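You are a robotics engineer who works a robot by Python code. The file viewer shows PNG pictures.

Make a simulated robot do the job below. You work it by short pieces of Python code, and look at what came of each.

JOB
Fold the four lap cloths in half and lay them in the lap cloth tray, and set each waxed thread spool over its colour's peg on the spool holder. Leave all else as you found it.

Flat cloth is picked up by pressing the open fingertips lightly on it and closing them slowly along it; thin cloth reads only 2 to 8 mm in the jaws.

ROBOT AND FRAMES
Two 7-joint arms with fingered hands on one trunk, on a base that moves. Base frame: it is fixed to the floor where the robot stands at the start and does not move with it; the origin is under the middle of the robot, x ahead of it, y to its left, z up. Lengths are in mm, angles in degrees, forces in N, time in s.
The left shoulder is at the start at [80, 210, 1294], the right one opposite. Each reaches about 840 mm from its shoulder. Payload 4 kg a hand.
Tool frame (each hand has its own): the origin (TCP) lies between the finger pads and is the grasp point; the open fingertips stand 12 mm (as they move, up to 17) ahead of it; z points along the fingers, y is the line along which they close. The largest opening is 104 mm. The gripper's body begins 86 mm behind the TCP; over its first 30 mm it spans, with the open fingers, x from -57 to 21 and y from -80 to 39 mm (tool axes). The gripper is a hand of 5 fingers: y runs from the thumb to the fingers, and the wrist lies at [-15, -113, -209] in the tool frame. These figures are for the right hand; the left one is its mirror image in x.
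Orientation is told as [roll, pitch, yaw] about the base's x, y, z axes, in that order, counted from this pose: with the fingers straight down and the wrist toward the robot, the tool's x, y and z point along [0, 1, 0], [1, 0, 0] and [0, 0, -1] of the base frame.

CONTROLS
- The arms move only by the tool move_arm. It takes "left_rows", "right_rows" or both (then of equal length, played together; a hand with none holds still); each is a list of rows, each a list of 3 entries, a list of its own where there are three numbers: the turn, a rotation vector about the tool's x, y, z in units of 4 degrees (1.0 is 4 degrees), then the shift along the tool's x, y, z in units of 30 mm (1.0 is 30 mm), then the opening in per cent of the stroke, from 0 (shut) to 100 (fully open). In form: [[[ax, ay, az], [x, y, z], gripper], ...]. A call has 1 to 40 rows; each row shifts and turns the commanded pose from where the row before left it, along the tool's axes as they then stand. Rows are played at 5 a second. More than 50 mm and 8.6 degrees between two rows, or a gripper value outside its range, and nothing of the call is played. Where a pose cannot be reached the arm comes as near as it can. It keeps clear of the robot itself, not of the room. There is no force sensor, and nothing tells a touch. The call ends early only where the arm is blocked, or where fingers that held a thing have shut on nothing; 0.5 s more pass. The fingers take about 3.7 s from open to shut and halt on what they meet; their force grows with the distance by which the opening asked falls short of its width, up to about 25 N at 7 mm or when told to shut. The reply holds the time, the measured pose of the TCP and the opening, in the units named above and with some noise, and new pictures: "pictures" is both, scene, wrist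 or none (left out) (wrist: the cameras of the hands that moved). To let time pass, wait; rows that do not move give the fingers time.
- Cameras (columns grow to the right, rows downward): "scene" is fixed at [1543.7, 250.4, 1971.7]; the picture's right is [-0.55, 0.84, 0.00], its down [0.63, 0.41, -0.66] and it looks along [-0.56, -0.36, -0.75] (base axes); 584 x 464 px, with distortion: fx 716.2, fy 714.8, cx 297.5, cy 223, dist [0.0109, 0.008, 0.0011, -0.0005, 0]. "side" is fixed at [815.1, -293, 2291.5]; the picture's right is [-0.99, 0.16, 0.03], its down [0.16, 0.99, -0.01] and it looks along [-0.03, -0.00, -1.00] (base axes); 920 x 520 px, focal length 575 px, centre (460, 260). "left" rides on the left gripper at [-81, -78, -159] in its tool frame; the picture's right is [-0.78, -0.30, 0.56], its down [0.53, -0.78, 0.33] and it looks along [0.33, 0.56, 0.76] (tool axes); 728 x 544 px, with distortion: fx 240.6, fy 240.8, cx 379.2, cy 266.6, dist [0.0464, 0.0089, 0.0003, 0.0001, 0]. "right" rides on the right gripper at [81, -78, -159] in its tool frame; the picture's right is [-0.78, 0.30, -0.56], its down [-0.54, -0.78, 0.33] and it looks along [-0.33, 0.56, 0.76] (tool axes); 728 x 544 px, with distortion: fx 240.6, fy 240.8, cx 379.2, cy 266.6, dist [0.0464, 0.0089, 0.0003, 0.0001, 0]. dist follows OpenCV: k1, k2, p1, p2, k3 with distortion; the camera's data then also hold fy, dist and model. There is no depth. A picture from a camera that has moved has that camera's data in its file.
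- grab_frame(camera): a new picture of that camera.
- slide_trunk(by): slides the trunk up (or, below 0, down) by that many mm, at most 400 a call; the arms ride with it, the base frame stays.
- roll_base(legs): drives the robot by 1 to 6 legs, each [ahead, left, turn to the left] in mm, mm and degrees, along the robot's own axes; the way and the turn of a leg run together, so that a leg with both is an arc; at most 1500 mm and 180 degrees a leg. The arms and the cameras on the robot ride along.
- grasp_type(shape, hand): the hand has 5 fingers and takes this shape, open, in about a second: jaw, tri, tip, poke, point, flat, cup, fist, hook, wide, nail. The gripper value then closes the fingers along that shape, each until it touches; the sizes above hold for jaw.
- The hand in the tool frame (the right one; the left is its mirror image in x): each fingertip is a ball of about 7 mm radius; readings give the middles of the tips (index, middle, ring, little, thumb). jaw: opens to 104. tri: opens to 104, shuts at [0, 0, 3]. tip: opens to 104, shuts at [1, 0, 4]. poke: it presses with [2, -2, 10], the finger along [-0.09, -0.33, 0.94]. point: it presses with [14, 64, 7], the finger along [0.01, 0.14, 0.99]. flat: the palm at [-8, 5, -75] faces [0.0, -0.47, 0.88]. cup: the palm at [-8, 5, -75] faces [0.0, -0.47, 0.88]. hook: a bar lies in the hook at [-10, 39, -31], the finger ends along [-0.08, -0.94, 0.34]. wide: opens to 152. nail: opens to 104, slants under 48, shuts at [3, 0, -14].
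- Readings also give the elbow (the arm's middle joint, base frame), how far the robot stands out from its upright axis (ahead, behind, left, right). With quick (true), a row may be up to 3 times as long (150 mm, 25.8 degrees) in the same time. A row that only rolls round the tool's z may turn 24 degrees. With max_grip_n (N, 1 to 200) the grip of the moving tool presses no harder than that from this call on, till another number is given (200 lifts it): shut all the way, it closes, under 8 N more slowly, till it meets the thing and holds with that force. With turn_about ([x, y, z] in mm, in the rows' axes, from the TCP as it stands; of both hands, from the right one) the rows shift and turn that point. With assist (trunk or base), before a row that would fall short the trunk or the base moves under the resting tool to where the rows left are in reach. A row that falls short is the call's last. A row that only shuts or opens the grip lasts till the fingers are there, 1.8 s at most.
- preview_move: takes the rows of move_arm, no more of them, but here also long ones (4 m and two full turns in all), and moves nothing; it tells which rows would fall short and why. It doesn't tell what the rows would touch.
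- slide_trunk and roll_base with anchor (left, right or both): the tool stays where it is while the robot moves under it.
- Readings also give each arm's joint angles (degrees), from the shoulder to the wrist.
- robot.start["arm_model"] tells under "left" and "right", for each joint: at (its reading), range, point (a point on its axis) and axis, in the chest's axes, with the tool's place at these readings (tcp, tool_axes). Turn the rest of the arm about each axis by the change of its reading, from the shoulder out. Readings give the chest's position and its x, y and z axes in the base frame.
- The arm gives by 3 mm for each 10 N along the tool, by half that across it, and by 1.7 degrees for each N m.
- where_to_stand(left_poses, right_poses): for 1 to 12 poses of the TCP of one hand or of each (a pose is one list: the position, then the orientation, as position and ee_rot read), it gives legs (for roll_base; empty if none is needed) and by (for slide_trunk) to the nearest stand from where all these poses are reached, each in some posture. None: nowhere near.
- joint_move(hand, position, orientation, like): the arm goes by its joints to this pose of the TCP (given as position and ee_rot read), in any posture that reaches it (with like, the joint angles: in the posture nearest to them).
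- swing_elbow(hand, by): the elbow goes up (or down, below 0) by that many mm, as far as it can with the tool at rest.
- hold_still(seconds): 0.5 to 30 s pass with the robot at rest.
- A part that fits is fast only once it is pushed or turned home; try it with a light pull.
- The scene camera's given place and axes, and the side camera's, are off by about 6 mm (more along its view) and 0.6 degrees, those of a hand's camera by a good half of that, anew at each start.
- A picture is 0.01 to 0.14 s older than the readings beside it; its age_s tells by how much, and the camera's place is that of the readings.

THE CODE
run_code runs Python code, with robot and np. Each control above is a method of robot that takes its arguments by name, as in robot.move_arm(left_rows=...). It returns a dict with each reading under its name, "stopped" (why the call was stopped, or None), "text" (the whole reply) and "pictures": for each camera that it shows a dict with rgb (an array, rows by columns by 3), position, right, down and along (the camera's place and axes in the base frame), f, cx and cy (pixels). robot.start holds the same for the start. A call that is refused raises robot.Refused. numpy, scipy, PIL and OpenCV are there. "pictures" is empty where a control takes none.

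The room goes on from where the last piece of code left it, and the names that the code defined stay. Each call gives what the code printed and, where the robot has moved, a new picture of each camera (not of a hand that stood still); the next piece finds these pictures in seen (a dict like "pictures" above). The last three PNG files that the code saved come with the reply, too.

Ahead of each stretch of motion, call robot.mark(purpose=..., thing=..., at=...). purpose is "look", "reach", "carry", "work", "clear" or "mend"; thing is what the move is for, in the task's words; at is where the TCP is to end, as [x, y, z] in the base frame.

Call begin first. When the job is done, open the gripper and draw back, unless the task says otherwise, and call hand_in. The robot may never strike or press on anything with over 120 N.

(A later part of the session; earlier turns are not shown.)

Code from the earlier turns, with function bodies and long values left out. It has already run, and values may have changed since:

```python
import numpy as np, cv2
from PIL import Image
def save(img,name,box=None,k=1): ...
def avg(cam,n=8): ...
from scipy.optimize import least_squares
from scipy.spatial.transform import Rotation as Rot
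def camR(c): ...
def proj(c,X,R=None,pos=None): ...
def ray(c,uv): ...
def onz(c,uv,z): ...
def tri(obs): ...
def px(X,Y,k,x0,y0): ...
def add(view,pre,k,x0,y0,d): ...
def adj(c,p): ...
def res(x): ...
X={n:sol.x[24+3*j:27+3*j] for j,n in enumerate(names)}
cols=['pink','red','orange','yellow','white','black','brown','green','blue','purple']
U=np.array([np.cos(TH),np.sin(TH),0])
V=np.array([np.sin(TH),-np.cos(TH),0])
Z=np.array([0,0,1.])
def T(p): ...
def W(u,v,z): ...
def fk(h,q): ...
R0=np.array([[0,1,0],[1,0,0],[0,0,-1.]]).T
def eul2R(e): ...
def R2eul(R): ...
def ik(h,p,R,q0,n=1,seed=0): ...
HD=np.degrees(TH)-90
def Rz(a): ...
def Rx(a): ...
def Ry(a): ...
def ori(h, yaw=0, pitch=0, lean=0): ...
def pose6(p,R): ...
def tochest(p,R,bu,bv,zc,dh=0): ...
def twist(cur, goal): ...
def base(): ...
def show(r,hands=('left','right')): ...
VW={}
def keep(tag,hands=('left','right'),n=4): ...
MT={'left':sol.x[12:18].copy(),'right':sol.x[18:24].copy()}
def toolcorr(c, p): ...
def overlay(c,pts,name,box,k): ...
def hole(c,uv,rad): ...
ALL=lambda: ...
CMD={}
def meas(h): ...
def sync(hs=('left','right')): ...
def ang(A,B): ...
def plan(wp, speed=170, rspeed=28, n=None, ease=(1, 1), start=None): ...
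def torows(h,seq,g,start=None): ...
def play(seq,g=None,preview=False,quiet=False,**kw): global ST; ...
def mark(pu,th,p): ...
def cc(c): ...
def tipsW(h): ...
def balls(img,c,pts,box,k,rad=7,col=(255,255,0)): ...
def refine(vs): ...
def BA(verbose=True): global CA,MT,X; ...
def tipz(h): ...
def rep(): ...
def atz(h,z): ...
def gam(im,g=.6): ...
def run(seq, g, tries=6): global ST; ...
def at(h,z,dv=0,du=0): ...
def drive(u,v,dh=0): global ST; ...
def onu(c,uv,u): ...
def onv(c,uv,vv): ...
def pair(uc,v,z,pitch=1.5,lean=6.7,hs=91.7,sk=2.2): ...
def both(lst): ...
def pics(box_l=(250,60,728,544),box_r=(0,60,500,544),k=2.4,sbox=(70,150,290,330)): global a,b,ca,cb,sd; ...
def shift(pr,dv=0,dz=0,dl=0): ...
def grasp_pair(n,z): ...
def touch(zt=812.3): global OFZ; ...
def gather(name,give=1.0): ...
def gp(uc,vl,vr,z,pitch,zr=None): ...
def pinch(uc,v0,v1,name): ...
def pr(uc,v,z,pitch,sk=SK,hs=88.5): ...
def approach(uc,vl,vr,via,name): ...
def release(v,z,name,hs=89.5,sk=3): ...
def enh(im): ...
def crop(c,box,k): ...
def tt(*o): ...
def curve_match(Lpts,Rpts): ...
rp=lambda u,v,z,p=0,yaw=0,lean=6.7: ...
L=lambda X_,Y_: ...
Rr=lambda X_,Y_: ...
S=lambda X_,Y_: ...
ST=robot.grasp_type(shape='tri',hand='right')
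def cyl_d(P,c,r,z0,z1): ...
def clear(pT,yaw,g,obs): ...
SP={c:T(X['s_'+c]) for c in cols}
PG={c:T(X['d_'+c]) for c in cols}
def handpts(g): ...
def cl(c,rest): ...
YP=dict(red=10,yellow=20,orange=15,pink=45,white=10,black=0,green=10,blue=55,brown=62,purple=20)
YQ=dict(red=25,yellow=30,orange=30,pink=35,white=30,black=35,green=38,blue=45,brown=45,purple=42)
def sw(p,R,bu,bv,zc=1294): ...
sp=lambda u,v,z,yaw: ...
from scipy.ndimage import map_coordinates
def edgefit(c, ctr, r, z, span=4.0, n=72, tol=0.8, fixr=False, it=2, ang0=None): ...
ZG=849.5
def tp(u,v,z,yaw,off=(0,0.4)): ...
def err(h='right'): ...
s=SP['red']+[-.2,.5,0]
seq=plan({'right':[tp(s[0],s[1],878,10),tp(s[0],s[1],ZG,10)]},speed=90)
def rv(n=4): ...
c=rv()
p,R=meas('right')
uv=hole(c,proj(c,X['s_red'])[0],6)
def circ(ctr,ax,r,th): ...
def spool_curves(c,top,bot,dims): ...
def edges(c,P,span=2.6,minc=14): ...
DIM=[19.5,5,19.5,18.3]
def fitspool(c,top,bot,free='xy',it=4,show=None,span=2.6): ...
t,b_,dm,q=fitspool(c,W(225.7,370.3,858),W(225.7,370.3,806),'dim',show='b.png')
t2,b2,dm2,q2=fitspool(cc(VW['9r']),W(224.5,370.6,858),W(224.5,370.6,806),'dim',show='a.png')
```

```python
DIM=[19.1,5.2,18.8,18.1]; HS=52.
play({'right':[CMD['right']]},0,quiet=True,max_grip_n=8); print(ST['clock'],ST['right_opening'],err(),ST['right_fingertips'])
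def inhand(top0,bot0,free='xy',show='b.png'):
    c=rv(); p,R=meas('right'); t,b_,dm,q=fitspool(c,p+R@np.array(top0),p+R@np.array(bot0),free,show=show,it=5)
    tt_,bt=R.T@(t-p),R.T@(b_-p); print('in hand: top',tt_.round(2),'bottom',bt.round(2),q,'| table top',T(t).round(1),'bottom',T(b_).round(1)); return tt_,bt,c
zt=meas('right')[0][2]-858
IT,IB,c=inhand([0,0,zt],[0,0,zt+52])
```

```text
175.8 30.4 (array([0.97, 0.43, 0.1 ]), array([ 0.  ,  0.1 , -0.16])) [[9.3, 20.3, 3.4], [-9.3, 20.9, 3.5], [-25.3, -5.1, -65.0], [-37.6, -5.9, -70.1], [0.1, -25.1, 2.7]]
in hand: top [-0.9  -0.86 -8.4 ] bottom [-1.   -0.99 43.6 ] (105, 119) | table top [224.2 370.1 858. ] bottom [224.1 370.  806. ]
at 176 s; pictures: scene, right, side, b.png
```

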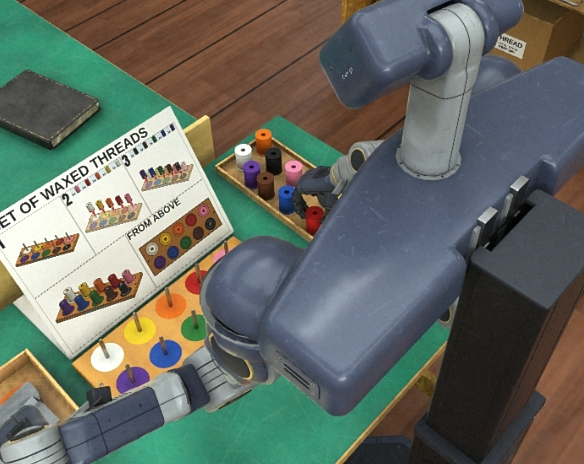

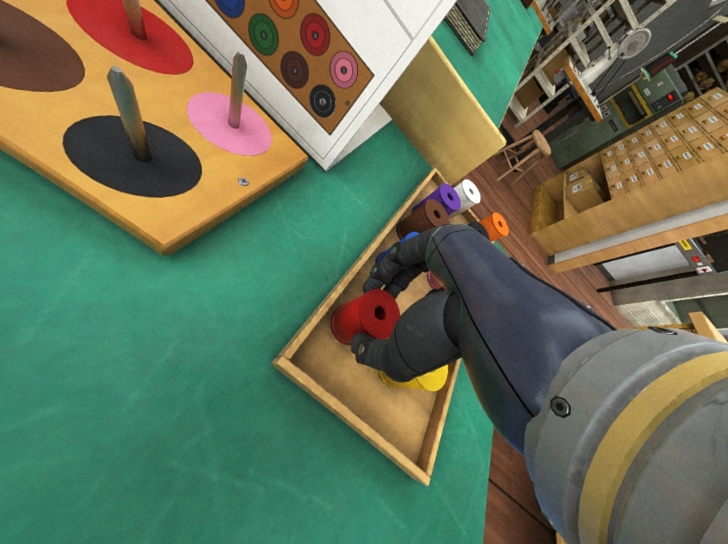

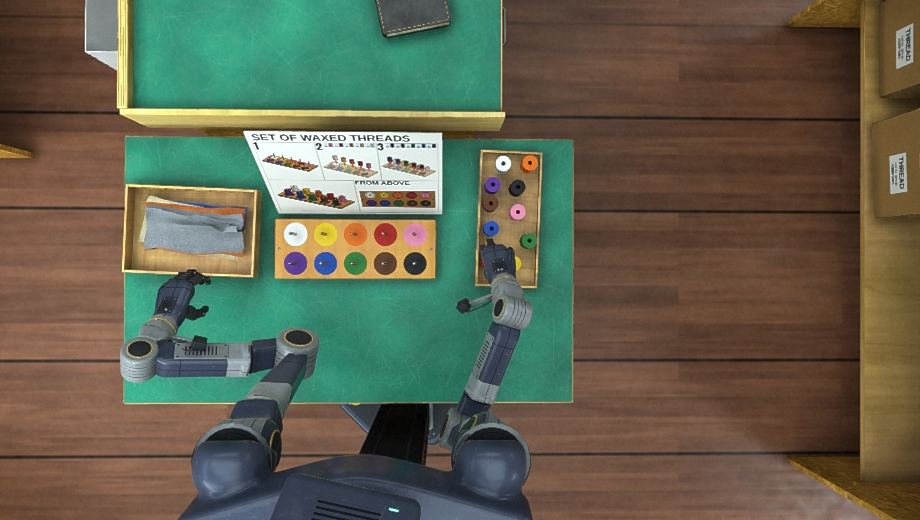

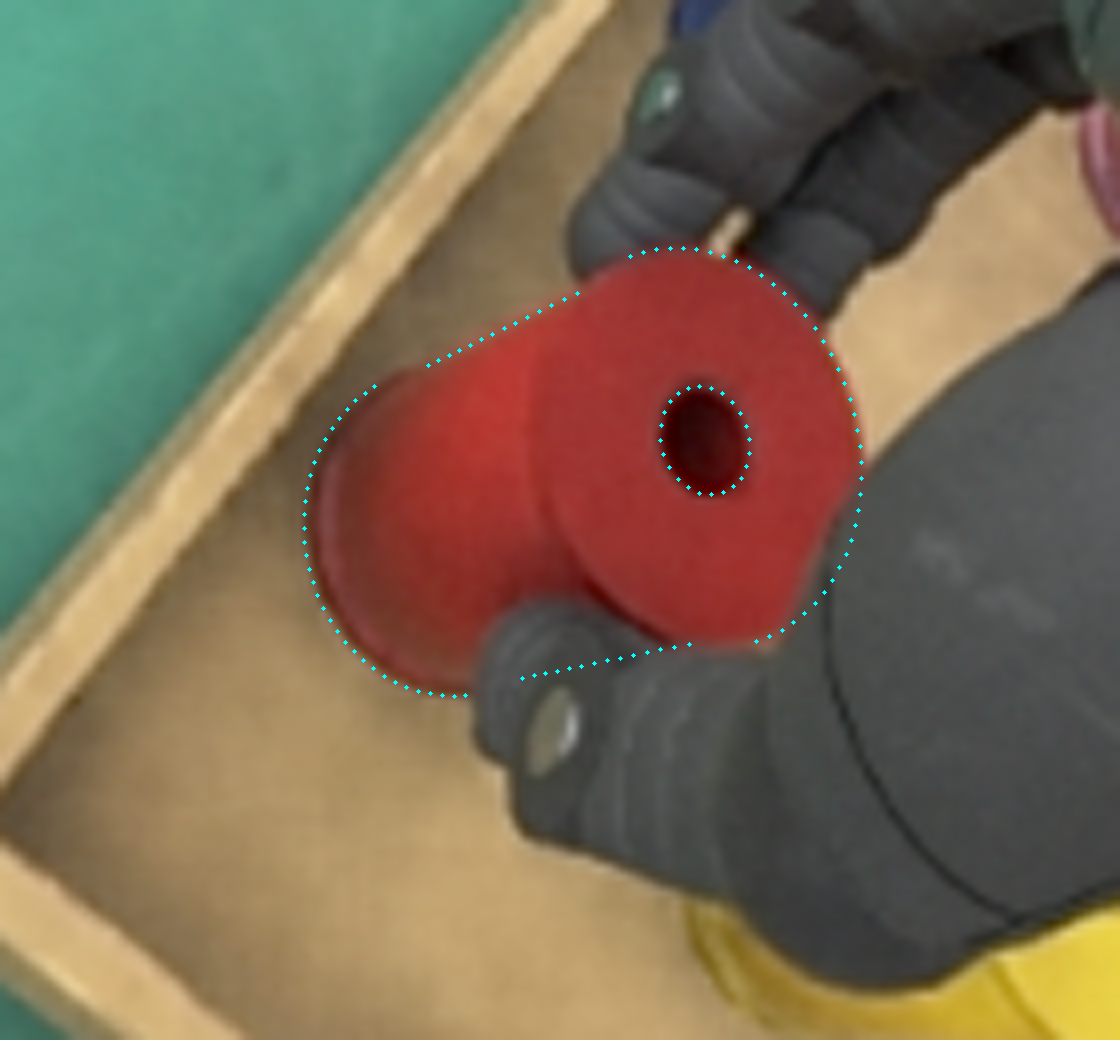

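```python
def over(u,v,zb,yaw,IT,IB,level=True):
    # pose that holds the spool upright with the middle of its foot at (u,v,zb)
    R=ori('right',yaw)
    if level:
        ax=(IB-IT)/np.linalg.norm(IB-IT); R=R@Rot.from_rotvec(np.cross(ax,[0,0,1])).as_matrix()
    return (W(u,v,zb)-R@IB,R)
k='red'; g=PG[k]+[-.6,-.2,0]
mark('carry',k+' waxed thread spool',W(g[0],g[1],863))
s=T(CMD['right'][0])
seq=plan({'right':[sp(s[0],s[1],875,10),sp(255,380,918,12),sp(350,405,940,17),sp(450,430,939,23),over(g[0],g[1],884,YQ[k],IT,IB)]},speed=190)
play(seq,0,quiet=True); print(ST['clock'],ST['right_opening'],err(),ST['right_joint angles'])
IT,IB,c=inhand(IT,IB)
def discs(c,names):
    for n in names:
        f=edgefit(c,PG[n],29.6,819.5,span=3.5)
        if f is not None and f[2]>=20: print('  disc',n,(f[0]-PG[n][:2]).round(2),round(f[1],2),f[2])
discs(c,cols)
save(gam(c['rgb'],.8),'a.png',(100,100,500,450),3)
```

```text
178.5 28.6 (array([ 1.52, -0.1 , -0.9 ]), array([-0.16, -0.21, -0.16])) [4.0, 22.8, -43.5, 94.8, 5.4, -75.2, 17.2]
in hand: top [-0.61 -0.79 -8.4 ] bottom [ 0.35 -1.06 43.6 ] (97, 113) | table top [489.  437.2 935.1] bottom [489.8 436.8 883.1]
  disc pink [1.76 0.19] 29.66 54
  disc red [ 1.02 -0.18] 29.55 55
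  disc orange [ 0.58 -0.3 ] 29.72 72
  disc yellow [ 0.45 -0.54] 29.65 70
  disc white [ 0.29 -0.95] 29.77 70
  disc black [1.39 0.61] 29.44 70
  disc brown [0.47 0.48] 29.55 72
  disc green [0.17 0.17] 29.52 72
  disc blue [-0.58 -0.52] 29.58 70
  disc purple [-0.36 -0.52] 29.66 62
at 178 s; pictures: scene, right, side, b.png, a.png
```

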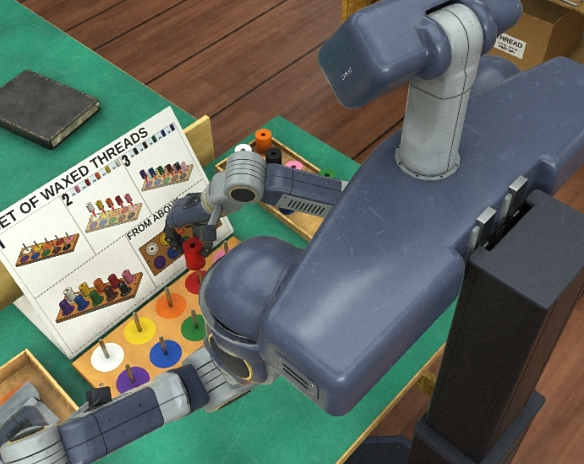

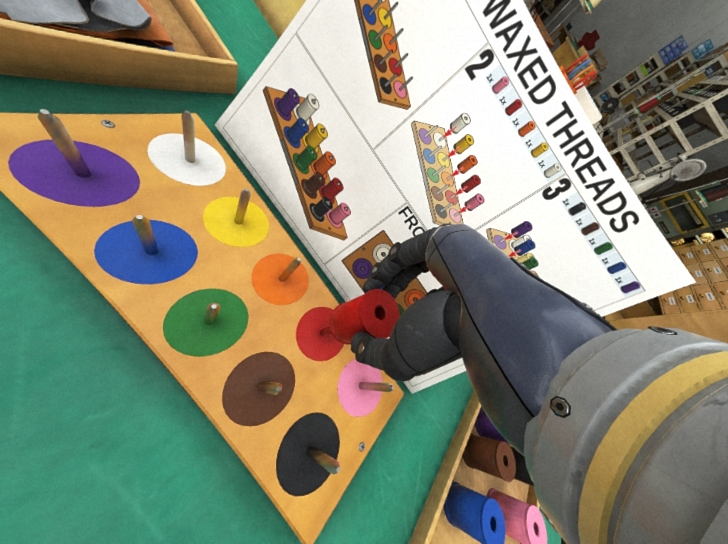

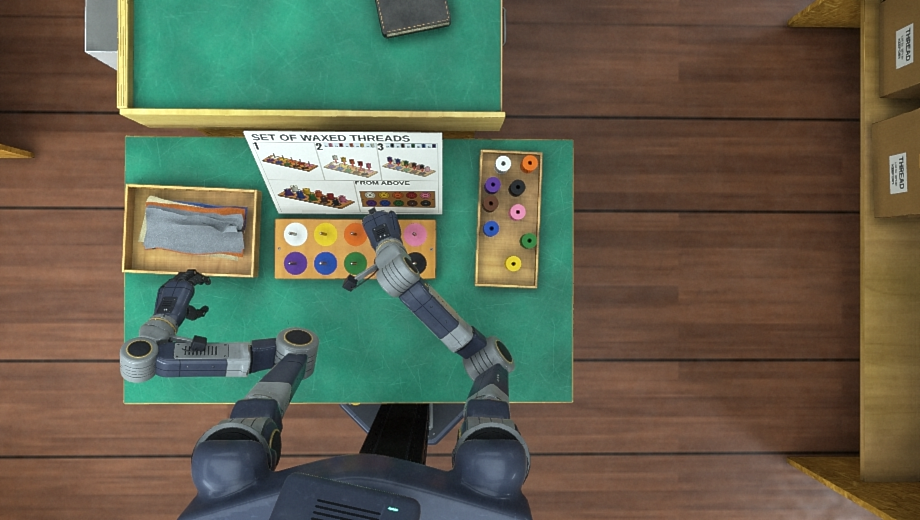

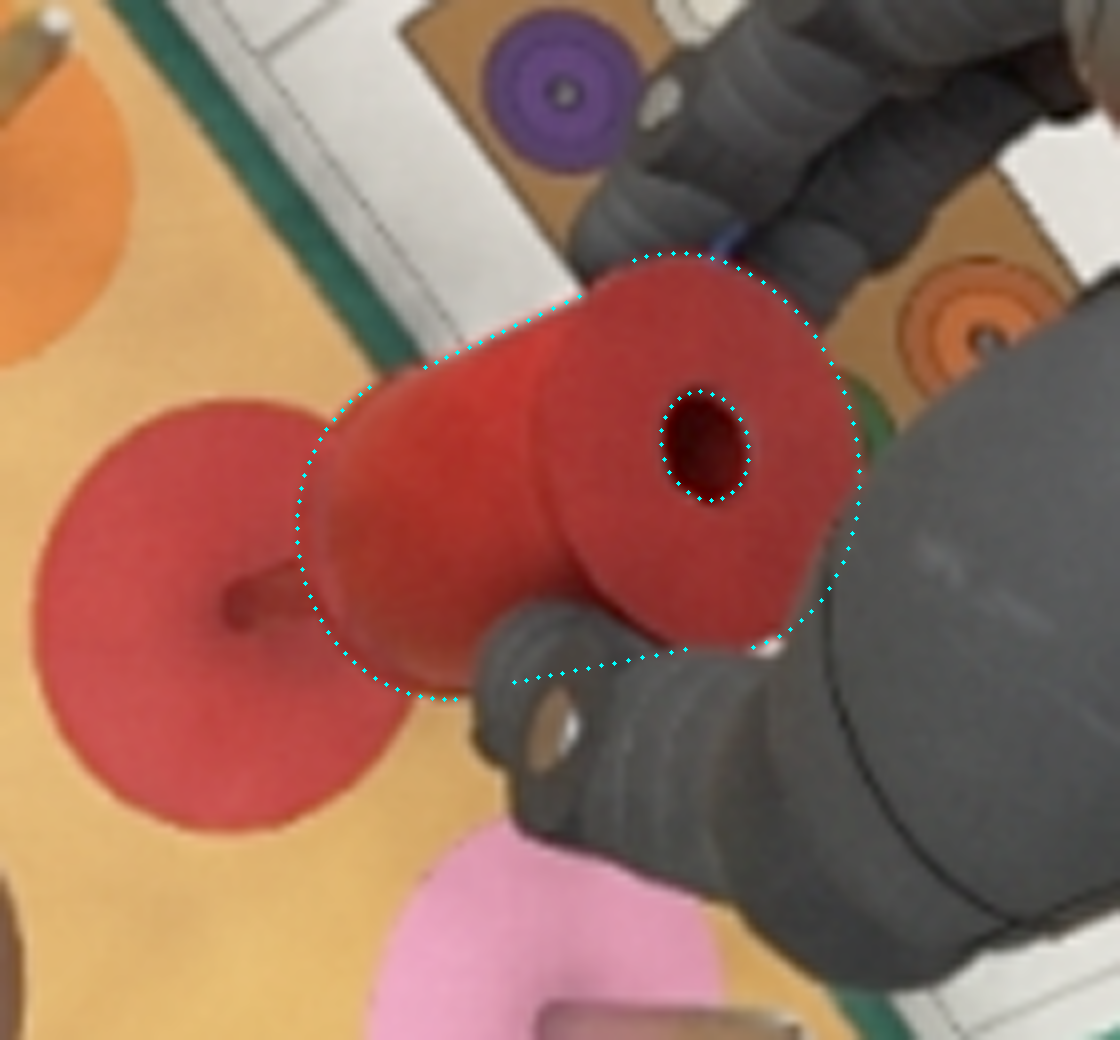

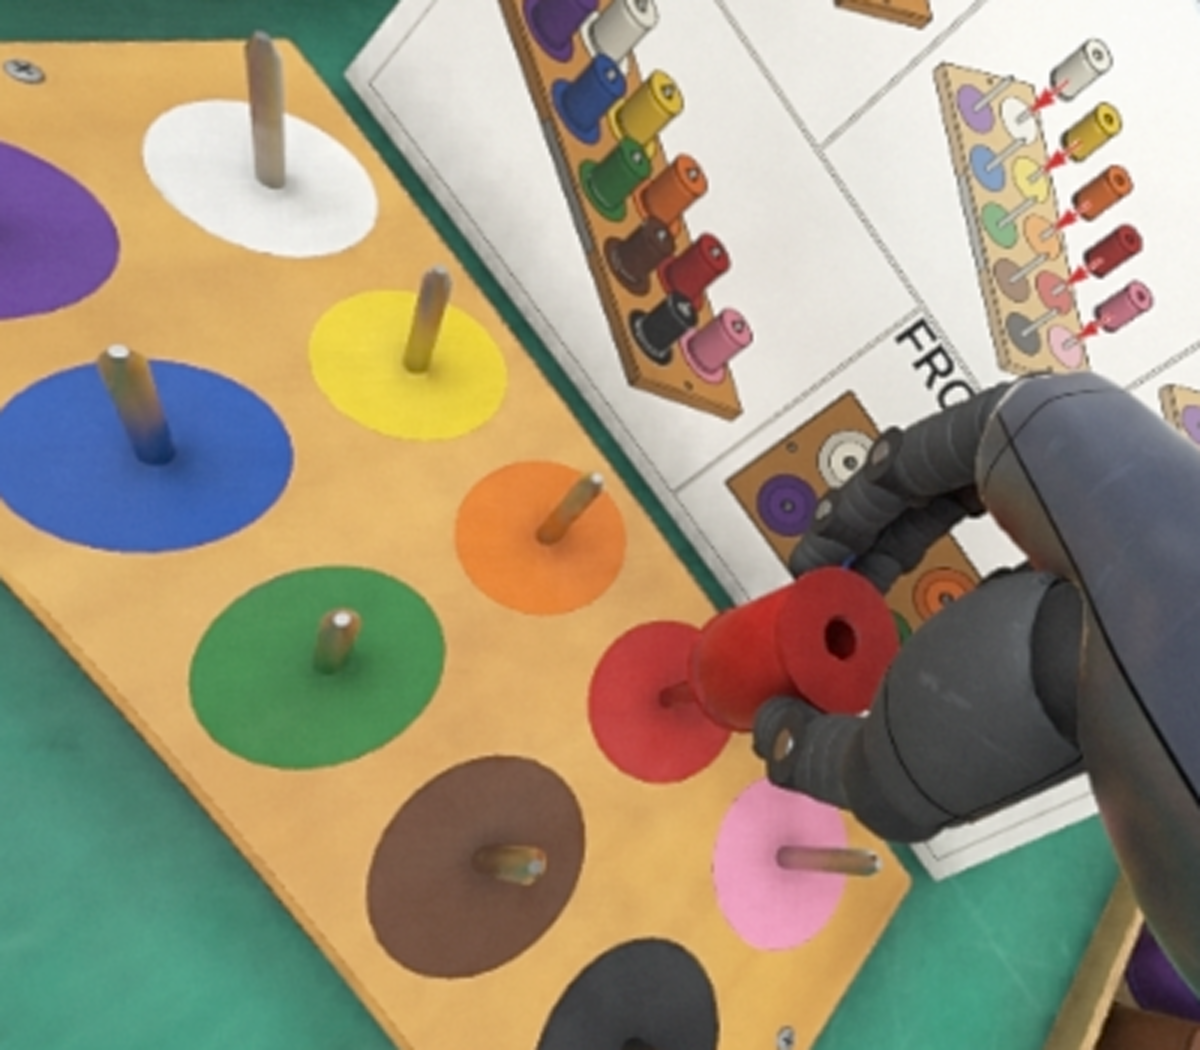

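```python
r=robot.grab_frame(camera='right'); print([k for k in r.keys()][:30])
if 'pictures' in r:
    pc=r['pictures']['right']; print({k:v for k,v in pc.items() if k!='rgb'})
print(MT)
for i in range(4):
    r=robot.grab_frame(camera='right'); pc=r['pictures']['right'] if 'pictures' in r else r; print(T(pc['position']).round(2),np.round(pc['along'],4), r.get('right_position'))
print(ST['right_position'])
```

```text
['stopped', 'text', 'taken', 'pictures']
{'position': array([1016.3, -286.6, 1085. ]), 'right': array([-0.67, -0.49,  0.56]), 'down': array([-0.73,  0.6 , -0.33]), 'along': array([-0.17, -0.63, -0.76]), 'f': 240.6, 'cx': 379.2, 'cy': 266.6, 'fy': 240.8, 'dist': array([0.05, 0.01, 0.  , 0.  , 0.  ]), 'model': 'radial', 'age_s': 0.12}
{'left': array([ 2.26, -0.14,  2.75, -0.22,  0.02,  0.11]), 'right': array([ 1.47, -0.92, -1.35,  0.23,  0.24, -0.02])}
[ 530.02  331.57 1085.  ] [-0.17 -0.63 -0.76] None
[ 530.02  331.57 1085.  ] [-0.17 -0.63 -0.76] None
[ 530.02  331.57 1085.  ] [-0.17 -0.63 -0.76] None
[ 530.02  331.57 1085.  ] [-0.17 -0.63 -0.76] None
[959.3, -384.7, 926.7]
at 178 s; pictures: none, as the robot has not moved
```

```python
PAT={}
for j,k in enumerate(['pink','red','orange','yellow','white']): PAT[k]=np.array([411.5+76.04*j,437.5,819.5])
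for j,k in enumerate(['black','brown','green','blue','purple']): PAT[k]=np.array([411.5+76.04*j,363.45,819.5])
def holderfit(c,names,verbose=True):
    # where the holder lies as this picture's camera reckons it: returns a map from pattern (table) points to reckoned base points
    th=np.linspace(0,2*np.pi,61)[:-1]; ctr=W(563,400,819.5)
    rings={n:np.array([W(PAT[n][0]+29.62*np.cos(t),PAT[n][1]+29.62*np.sin(t),819.5) for t in th]) for n in names}
    mv=lambda P,x:(P-ctr)@Rot.from_rotvec(np.radians(x[3:])).as_matrix().T+ctr+x[:3]
    x=np.zeros(6)
    for it in range(3):
        E={}
        for n,P in rings.items():
            if ((P-c['position'])@c['along']).min()<40: continue
            uv=proj(c,mv(P,x))
            E[n]=[e for e in edges(c,mv(P,x),3.2 if it==0 else 2.4,20) if 4<uv[e[0],0]<723 and 4<uv[e[0],1]<539]
        def f(x):
            r=[]
            for n,e in E.items():
                if e: uv=proj(c,mv(rings[n],x)); r+=[(uv[i]-q)@nn for i,q,nn in e]
            return np.r_[r,x[:3]/3,x[3:]/.3]
        so=least_squares(f,x,loss='cauchy',f_scale=.25); x=so.x
    if verbose: print('  holder',(x[:3]@np.array([U,V,Z]).T).round(2),x[3:].round(2),'inliers',int((np.abs(so.fun)<.4).sum()),len(so.fun))
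    return lambda q: mv(W(*q)[None],x)[0]
hf=holderfit(c,cols)
p,R=meas('right'); print('peg tip',T(hf(PAT['red']+[0,0,58.5])).round(2),'base',T(hf(PAT['red'])).round(2))
for ib in(IB,np.array([-.8,-1,43.9])): print('foot',T(p+R@ib).round(2))
t,b_,dm,q=fitspool(c,p+R@IT,p+R@IB,'xyz'); print(R.T@(t-p),R.T@(b_-p),q)
img=overlay(c,[hf(PAT[k]+[0,0,58.5]) for k in cols]+[hf(PAT[k]) for k in cols],'a.png',(100,100,420,480),3.5)
save(gam(c['rgb'],.8),'b.png',(300,280,380,360),12)
```

```text
holder [ 0.69  0.12 -1.38] [-0.44 -0.11  0.33] inliers 550 575
peg tip [488.26 437.63 876.65] base [488.44 438.05 818.15]
foot [489.82 436.84 883.09]
foot [488.81 437.39 882.8 ]
[-0.81 -0.55 -8.02] [ 0.25 -0.95 43.98] (98, 113)
at 178 s; pictures: a.png, b.png
```

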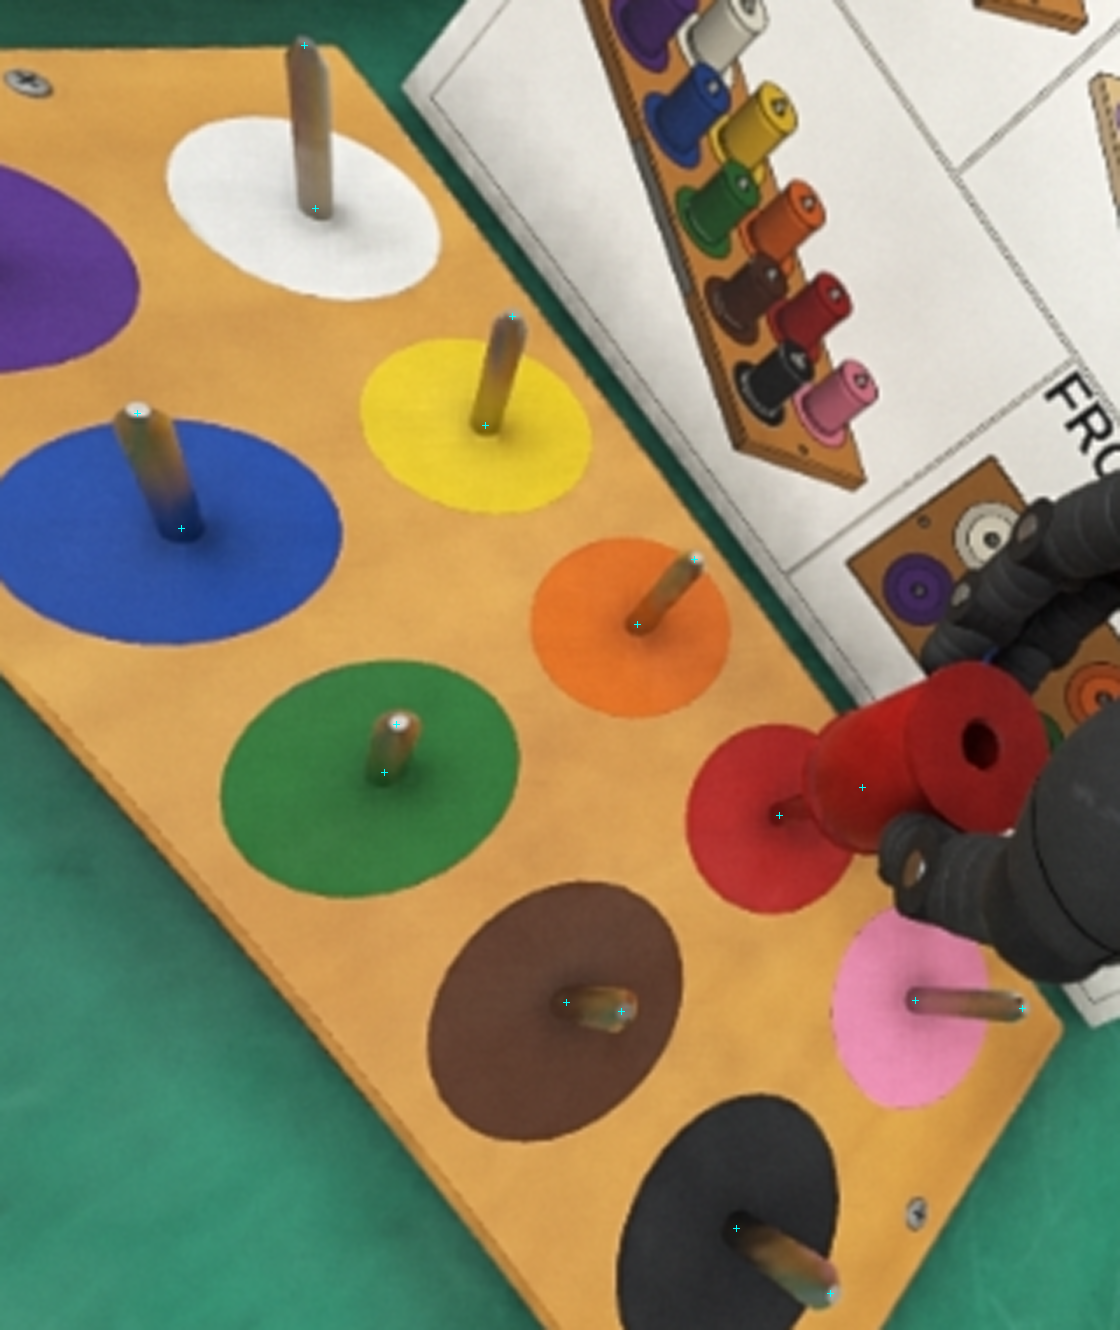

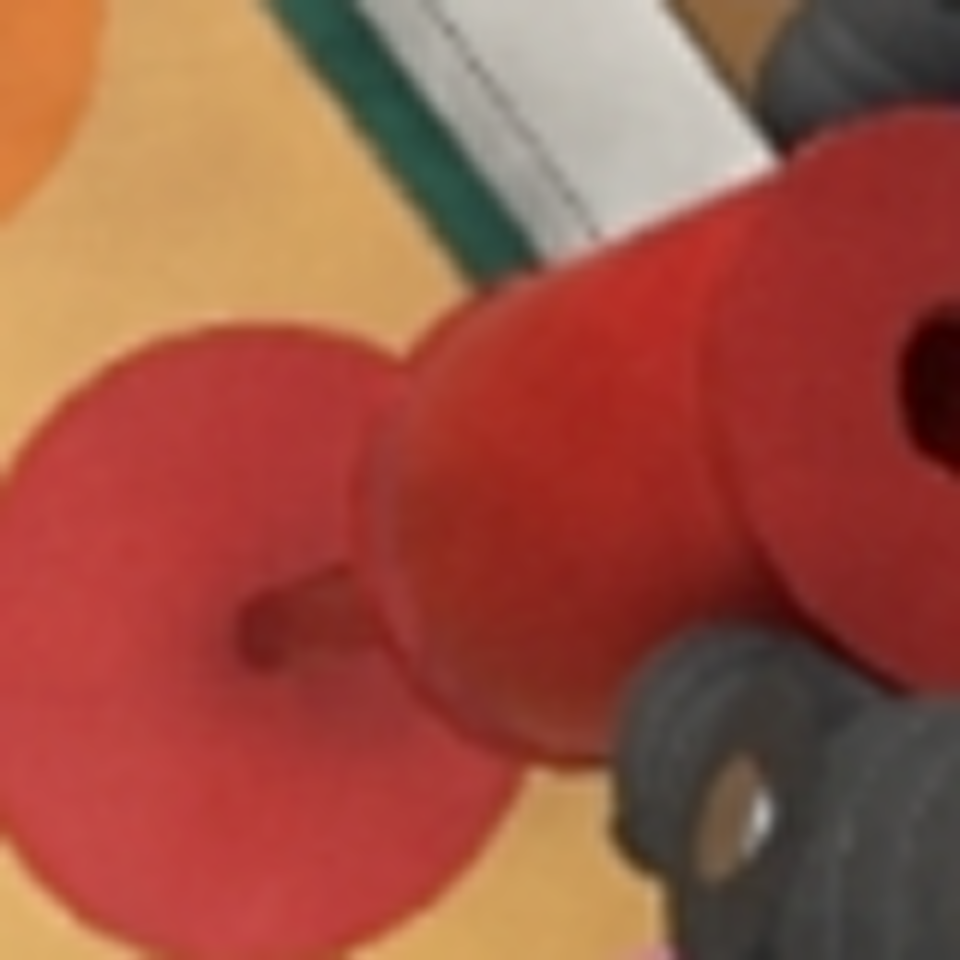

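```python
def shift(d,base_=None):
    p,R=base_ or CMD['right']; return (p+d[0]*U+d[1]*V+d[2]*Z,R)
B0=CMD['right']
seq={'right':[shift((-.9,.4,-2.5),B0),shift((-1.2,.6,-6),B0),shift((-1.2,.6,-11),B0),shift((-1.2,.6,-17),B0),shift((-1.2,.6,-22),B0)]}
play(seq,0,quiet=True); print(ST['clock'],ST['right_opening'],err())
IT2,IB2,c=inhand(IT,IB); hf=holderfit(c,cols); print('peg tip',T(hf(PAT['red']+[0,0,58.5])).round(2),'base',T(hf(PAT['red'])).round(2))
```

```text
179.8 28.9 (array([ 0.84,  0.22, -0.8 ]), array([-0.16, -0.11, -0.16]))
in hand: top [-0.37 -1.14 -8.41] bottom [-1.15 -0.98 43.63] (83, 110) | table top [487.2 437.7 913.2] bottom [486.7 438.4 861.2]
  holder [ 0.41  0.3  -1.26] [-0.19  0.1   0.  ] inliers 529 562
peg tip [488.01 437.59 876.96] base [487.95 437.8  818.46]
at 180 s; pictures: scene, right, side, b.png
```

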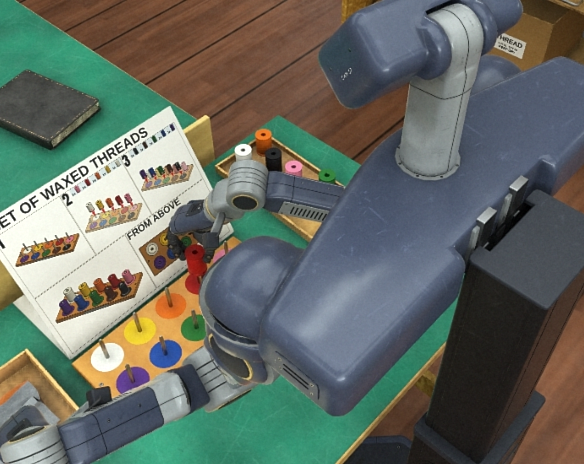

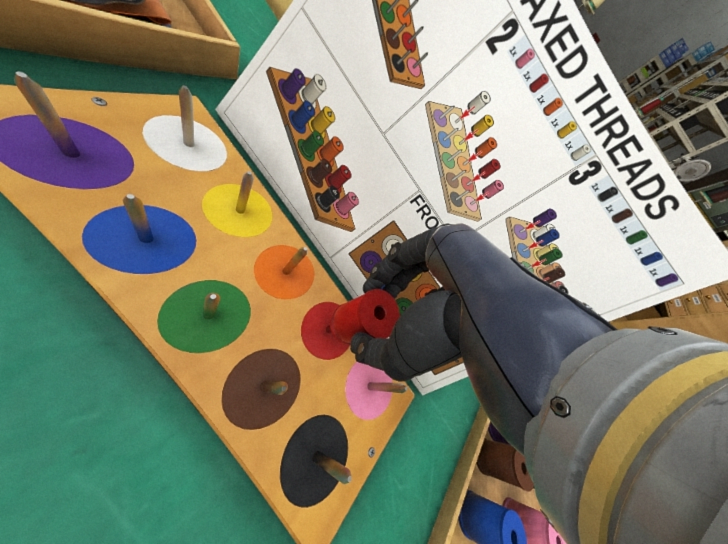

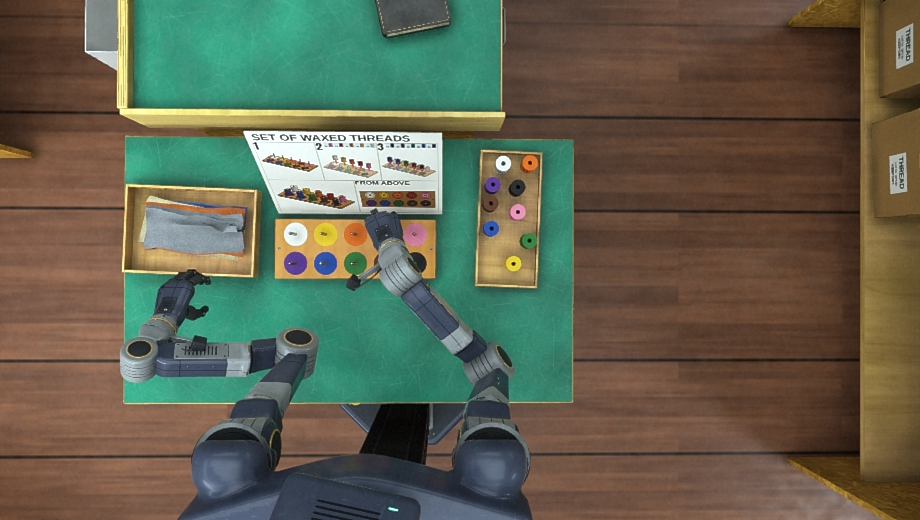

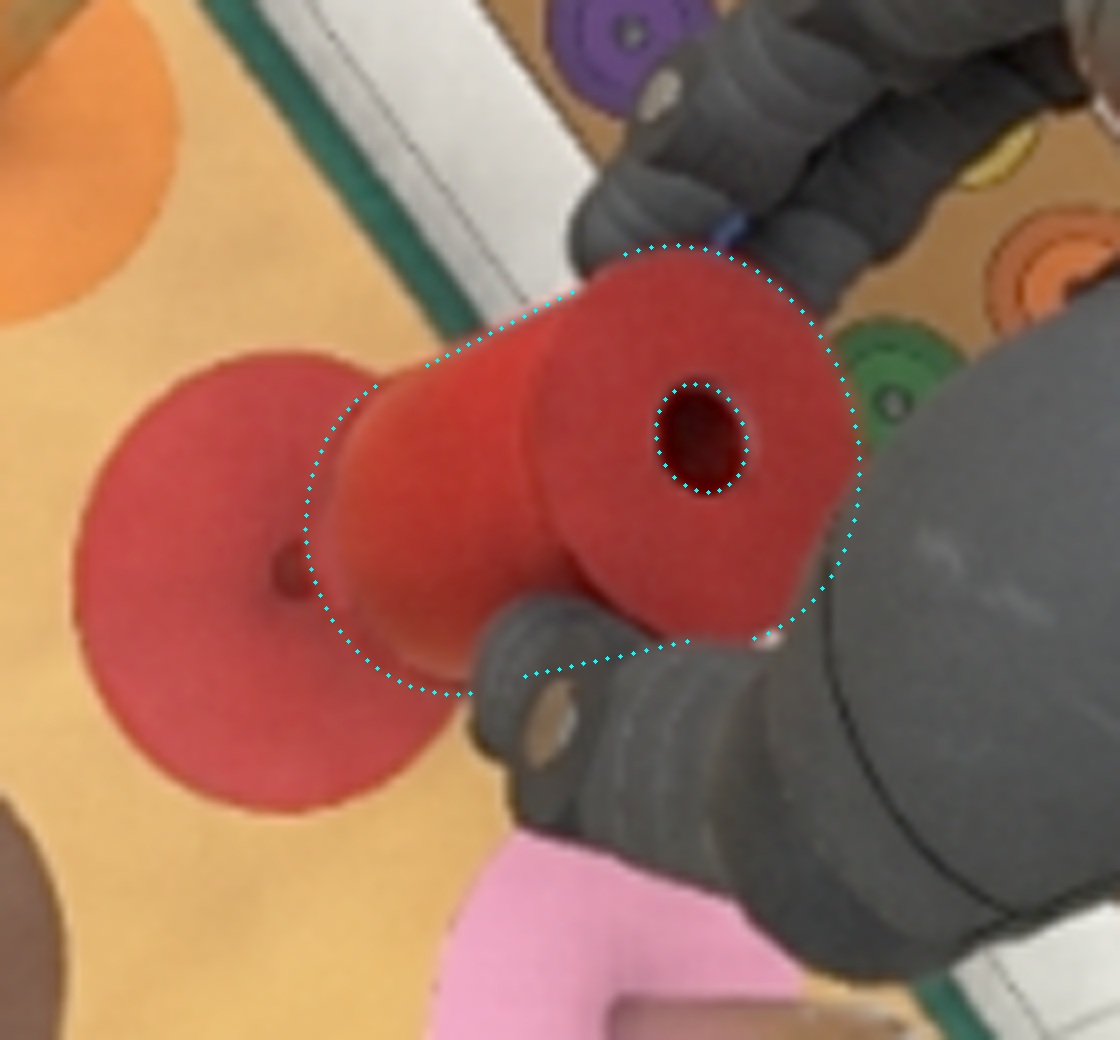

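```python
B0=CMD['right']
seq={'right':[shift((.3,0,z),B0) for z in(-6,-16,-27,-36,-41,-42.5)]}
play(seq,0,quiet=True); print(ST['clock'],ST['right_opening'],err())
IT2,IB2,c=inhand(IT,IB); hf=holderfit(c,[n for n in cols if n!='red']); print('peg tip',T(hf(PAT['red']+[0,0,58.5])).round(2),'base',T(hf(PAT['red'])).round(2))
```

```text
181.4 28.9 (array([ 1.02,  0.04, -0.9 ]), array([-0.16, -0.21, -0.16]))
in hand: top [-1.   -0.8  -8.39] bottom [ 0.3  -1.32 43.6 ] (74, 114) | table top [487.3 438.1 870.6] bottom [488.3 437.4 818.6]
  holder [ 0.29  0.08 -0.67] [-0.18  0.06  0.01] inliers 449 492
peg tip [487.86 437.39 877.49] base [487.84 437.59 818.99]
at 181 s; pictures: scene, right, side, b.png
```

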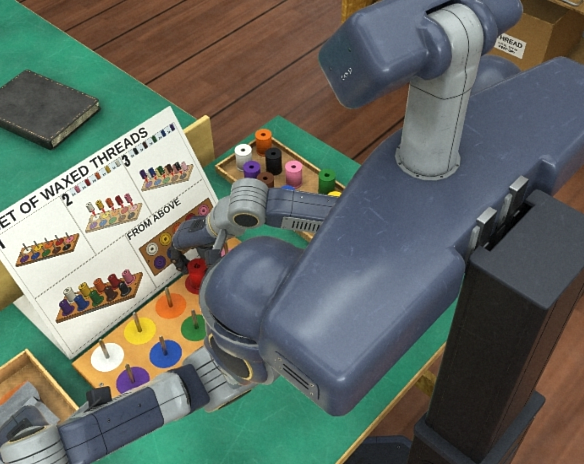

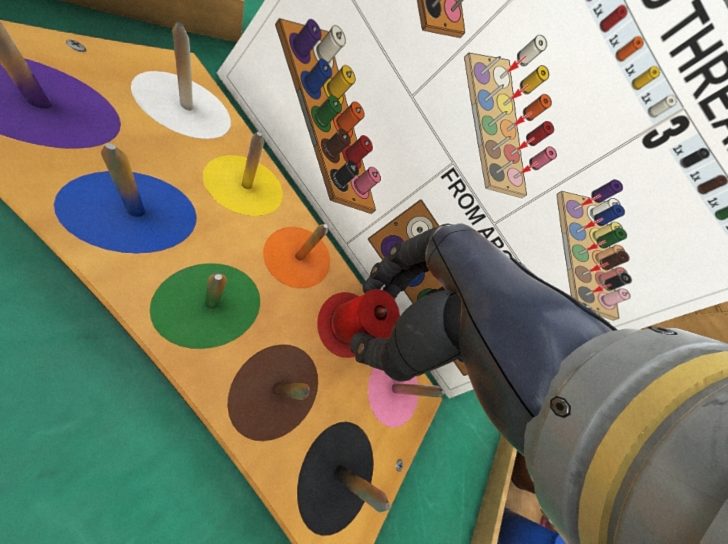

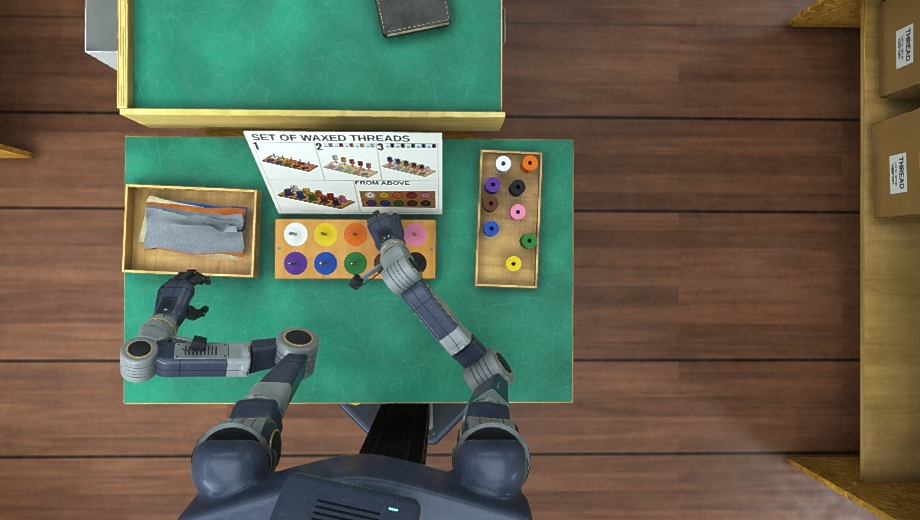

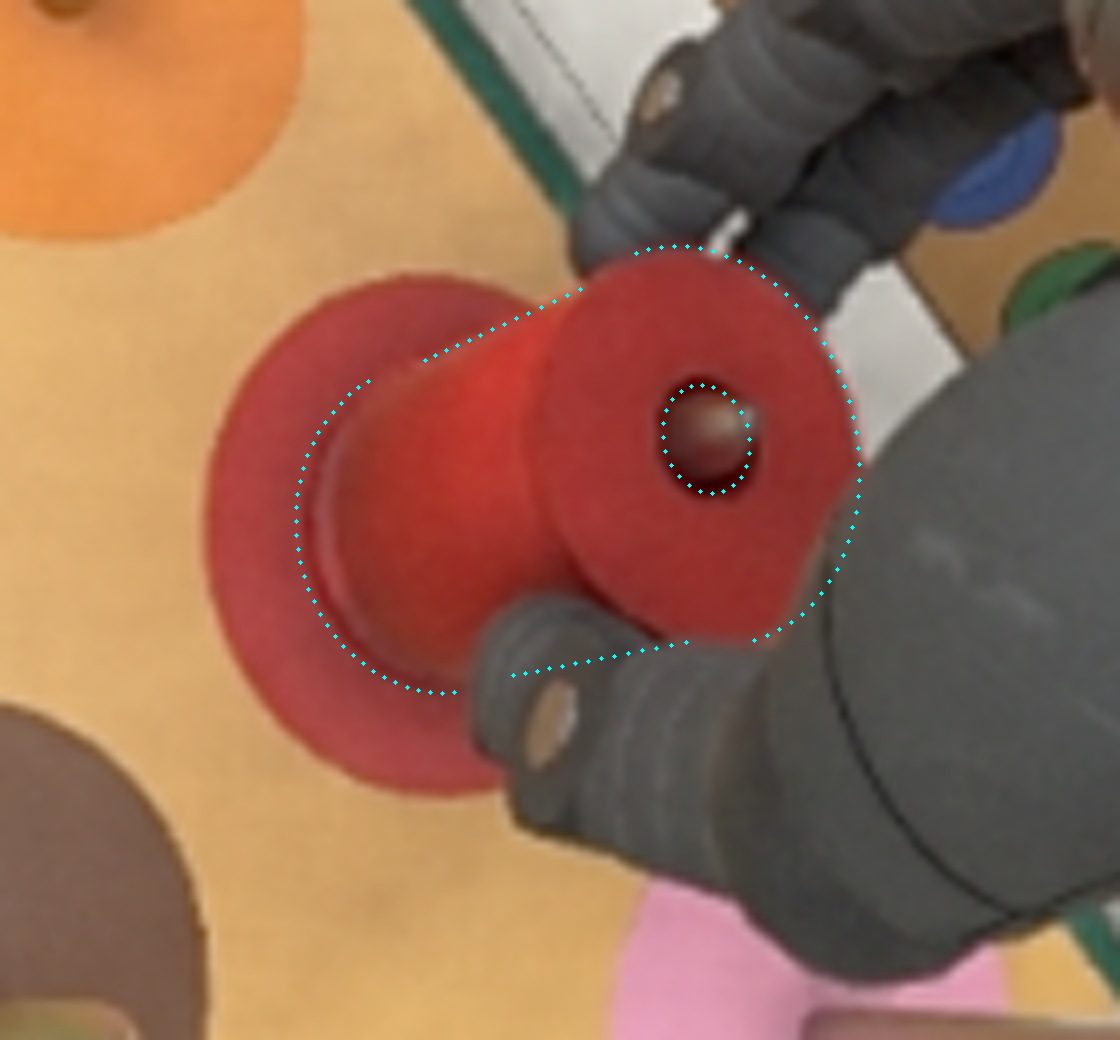

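```python
placed=['red']
def letgo(k):
    mark('clear',k+' waxed thread spool',CMD['right'][0]); play({'right':[CMD['right']]},48,quiet=True)
def curyaw():
    return Rot.from_matrix(Rz(-HD)@CMD['right'][1]@R0.T).as_euler('xyz',degrees=True)[2]
OFF=(0.3,-0.6)
def reach(k,g=48,left=None):
    s=T(CMD['right'][0]); t=SP[k]+[-.3,.6,0]; y0,y1=curyaw(),YP[k]; mid=lambda f:(s[0]+(t[0]-s[0])*f,s[1]+(t[1]-s[1])*f)
    D=np.hypot(*(t-s)[:2]); f1,f2=28/D,1-30/D
    wp=[(W(s[0],s[1],886),CMD['right'][1]),sp(*mid(f1),908,y0+(y1-y0)*f1),sp(*mid(.5),912,(y0+y1)/2),sp(*mid(f2),893,y1-(y1-y0)*.04),tp(t[0],t[1],873,y1,OFF)]
    s1=plan({'right':wp},speed=200,rspeed=36,ease=(1,0))['right']
    s1+=[tp(t[0],t[1],z,y1,OFF) for z in(860,852,ZG)]
    # check the fingertips against all that stands
    obs=[(SP[n],19.3,806,858) for n in cols if n not in placed]+[(PAT[n],19.3,819,871.5) for n in placed]+[(PAT[n],4,819,878) for n in cols]
    H=handpts(g); dmin=99; prev=CMD['right']
    for q in s1:
        for f in(.33,.66,1):
            P=T(prev[0]+(q[0]-prev[0])*f+H[:,:3]@q[1].T); dmin=min(dmin,min((cyl_d(P,*o)-H[:,3]).min() for o in obs))
        prev=q
    print('rows',len(s1),'least gap',round(dmin,1))
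    if dmin<1.5: raise RuntimeError('too close')
    mark('reach',k+' waxed thread spool',s1[-1][0])
    play({'right':s1},g,quiet=True); print(ST['clock'],err(),ST['right_joint angles'],'elbow',T(ST['right_elbow']).round(0))
    p,R=meas('right'); top=R.T@(W(t[0],t[1],858)-p); bot=R.T@(W(t[0],t[1],806)-p)
    return inhand(top,bot)
letgo('red'); print(ST['clock'],ST['right_opening'])
IT,IB,c=reach('yellow')
```

```text
182.9 49.9
rows 14 least gap 4.6
186.0 (array([ 0.06,  0.01, -0.3 ]), array([0.1 , 0.  , 0.14])) [43.9, -1.5, -10.3, 100.2, 29.6, -76.6, -55.0] elbow [274.  18. 994.]
in hand: top [ 0.32 -0.14 -8.8 ] bottom [ 0.41 -0.78 43.2 ] (101, 126) | table top [163.5 365.  858. ] bottom [163.4 364.3 806. ]
at 186 s; pictures: scene, right, side, b.png
```

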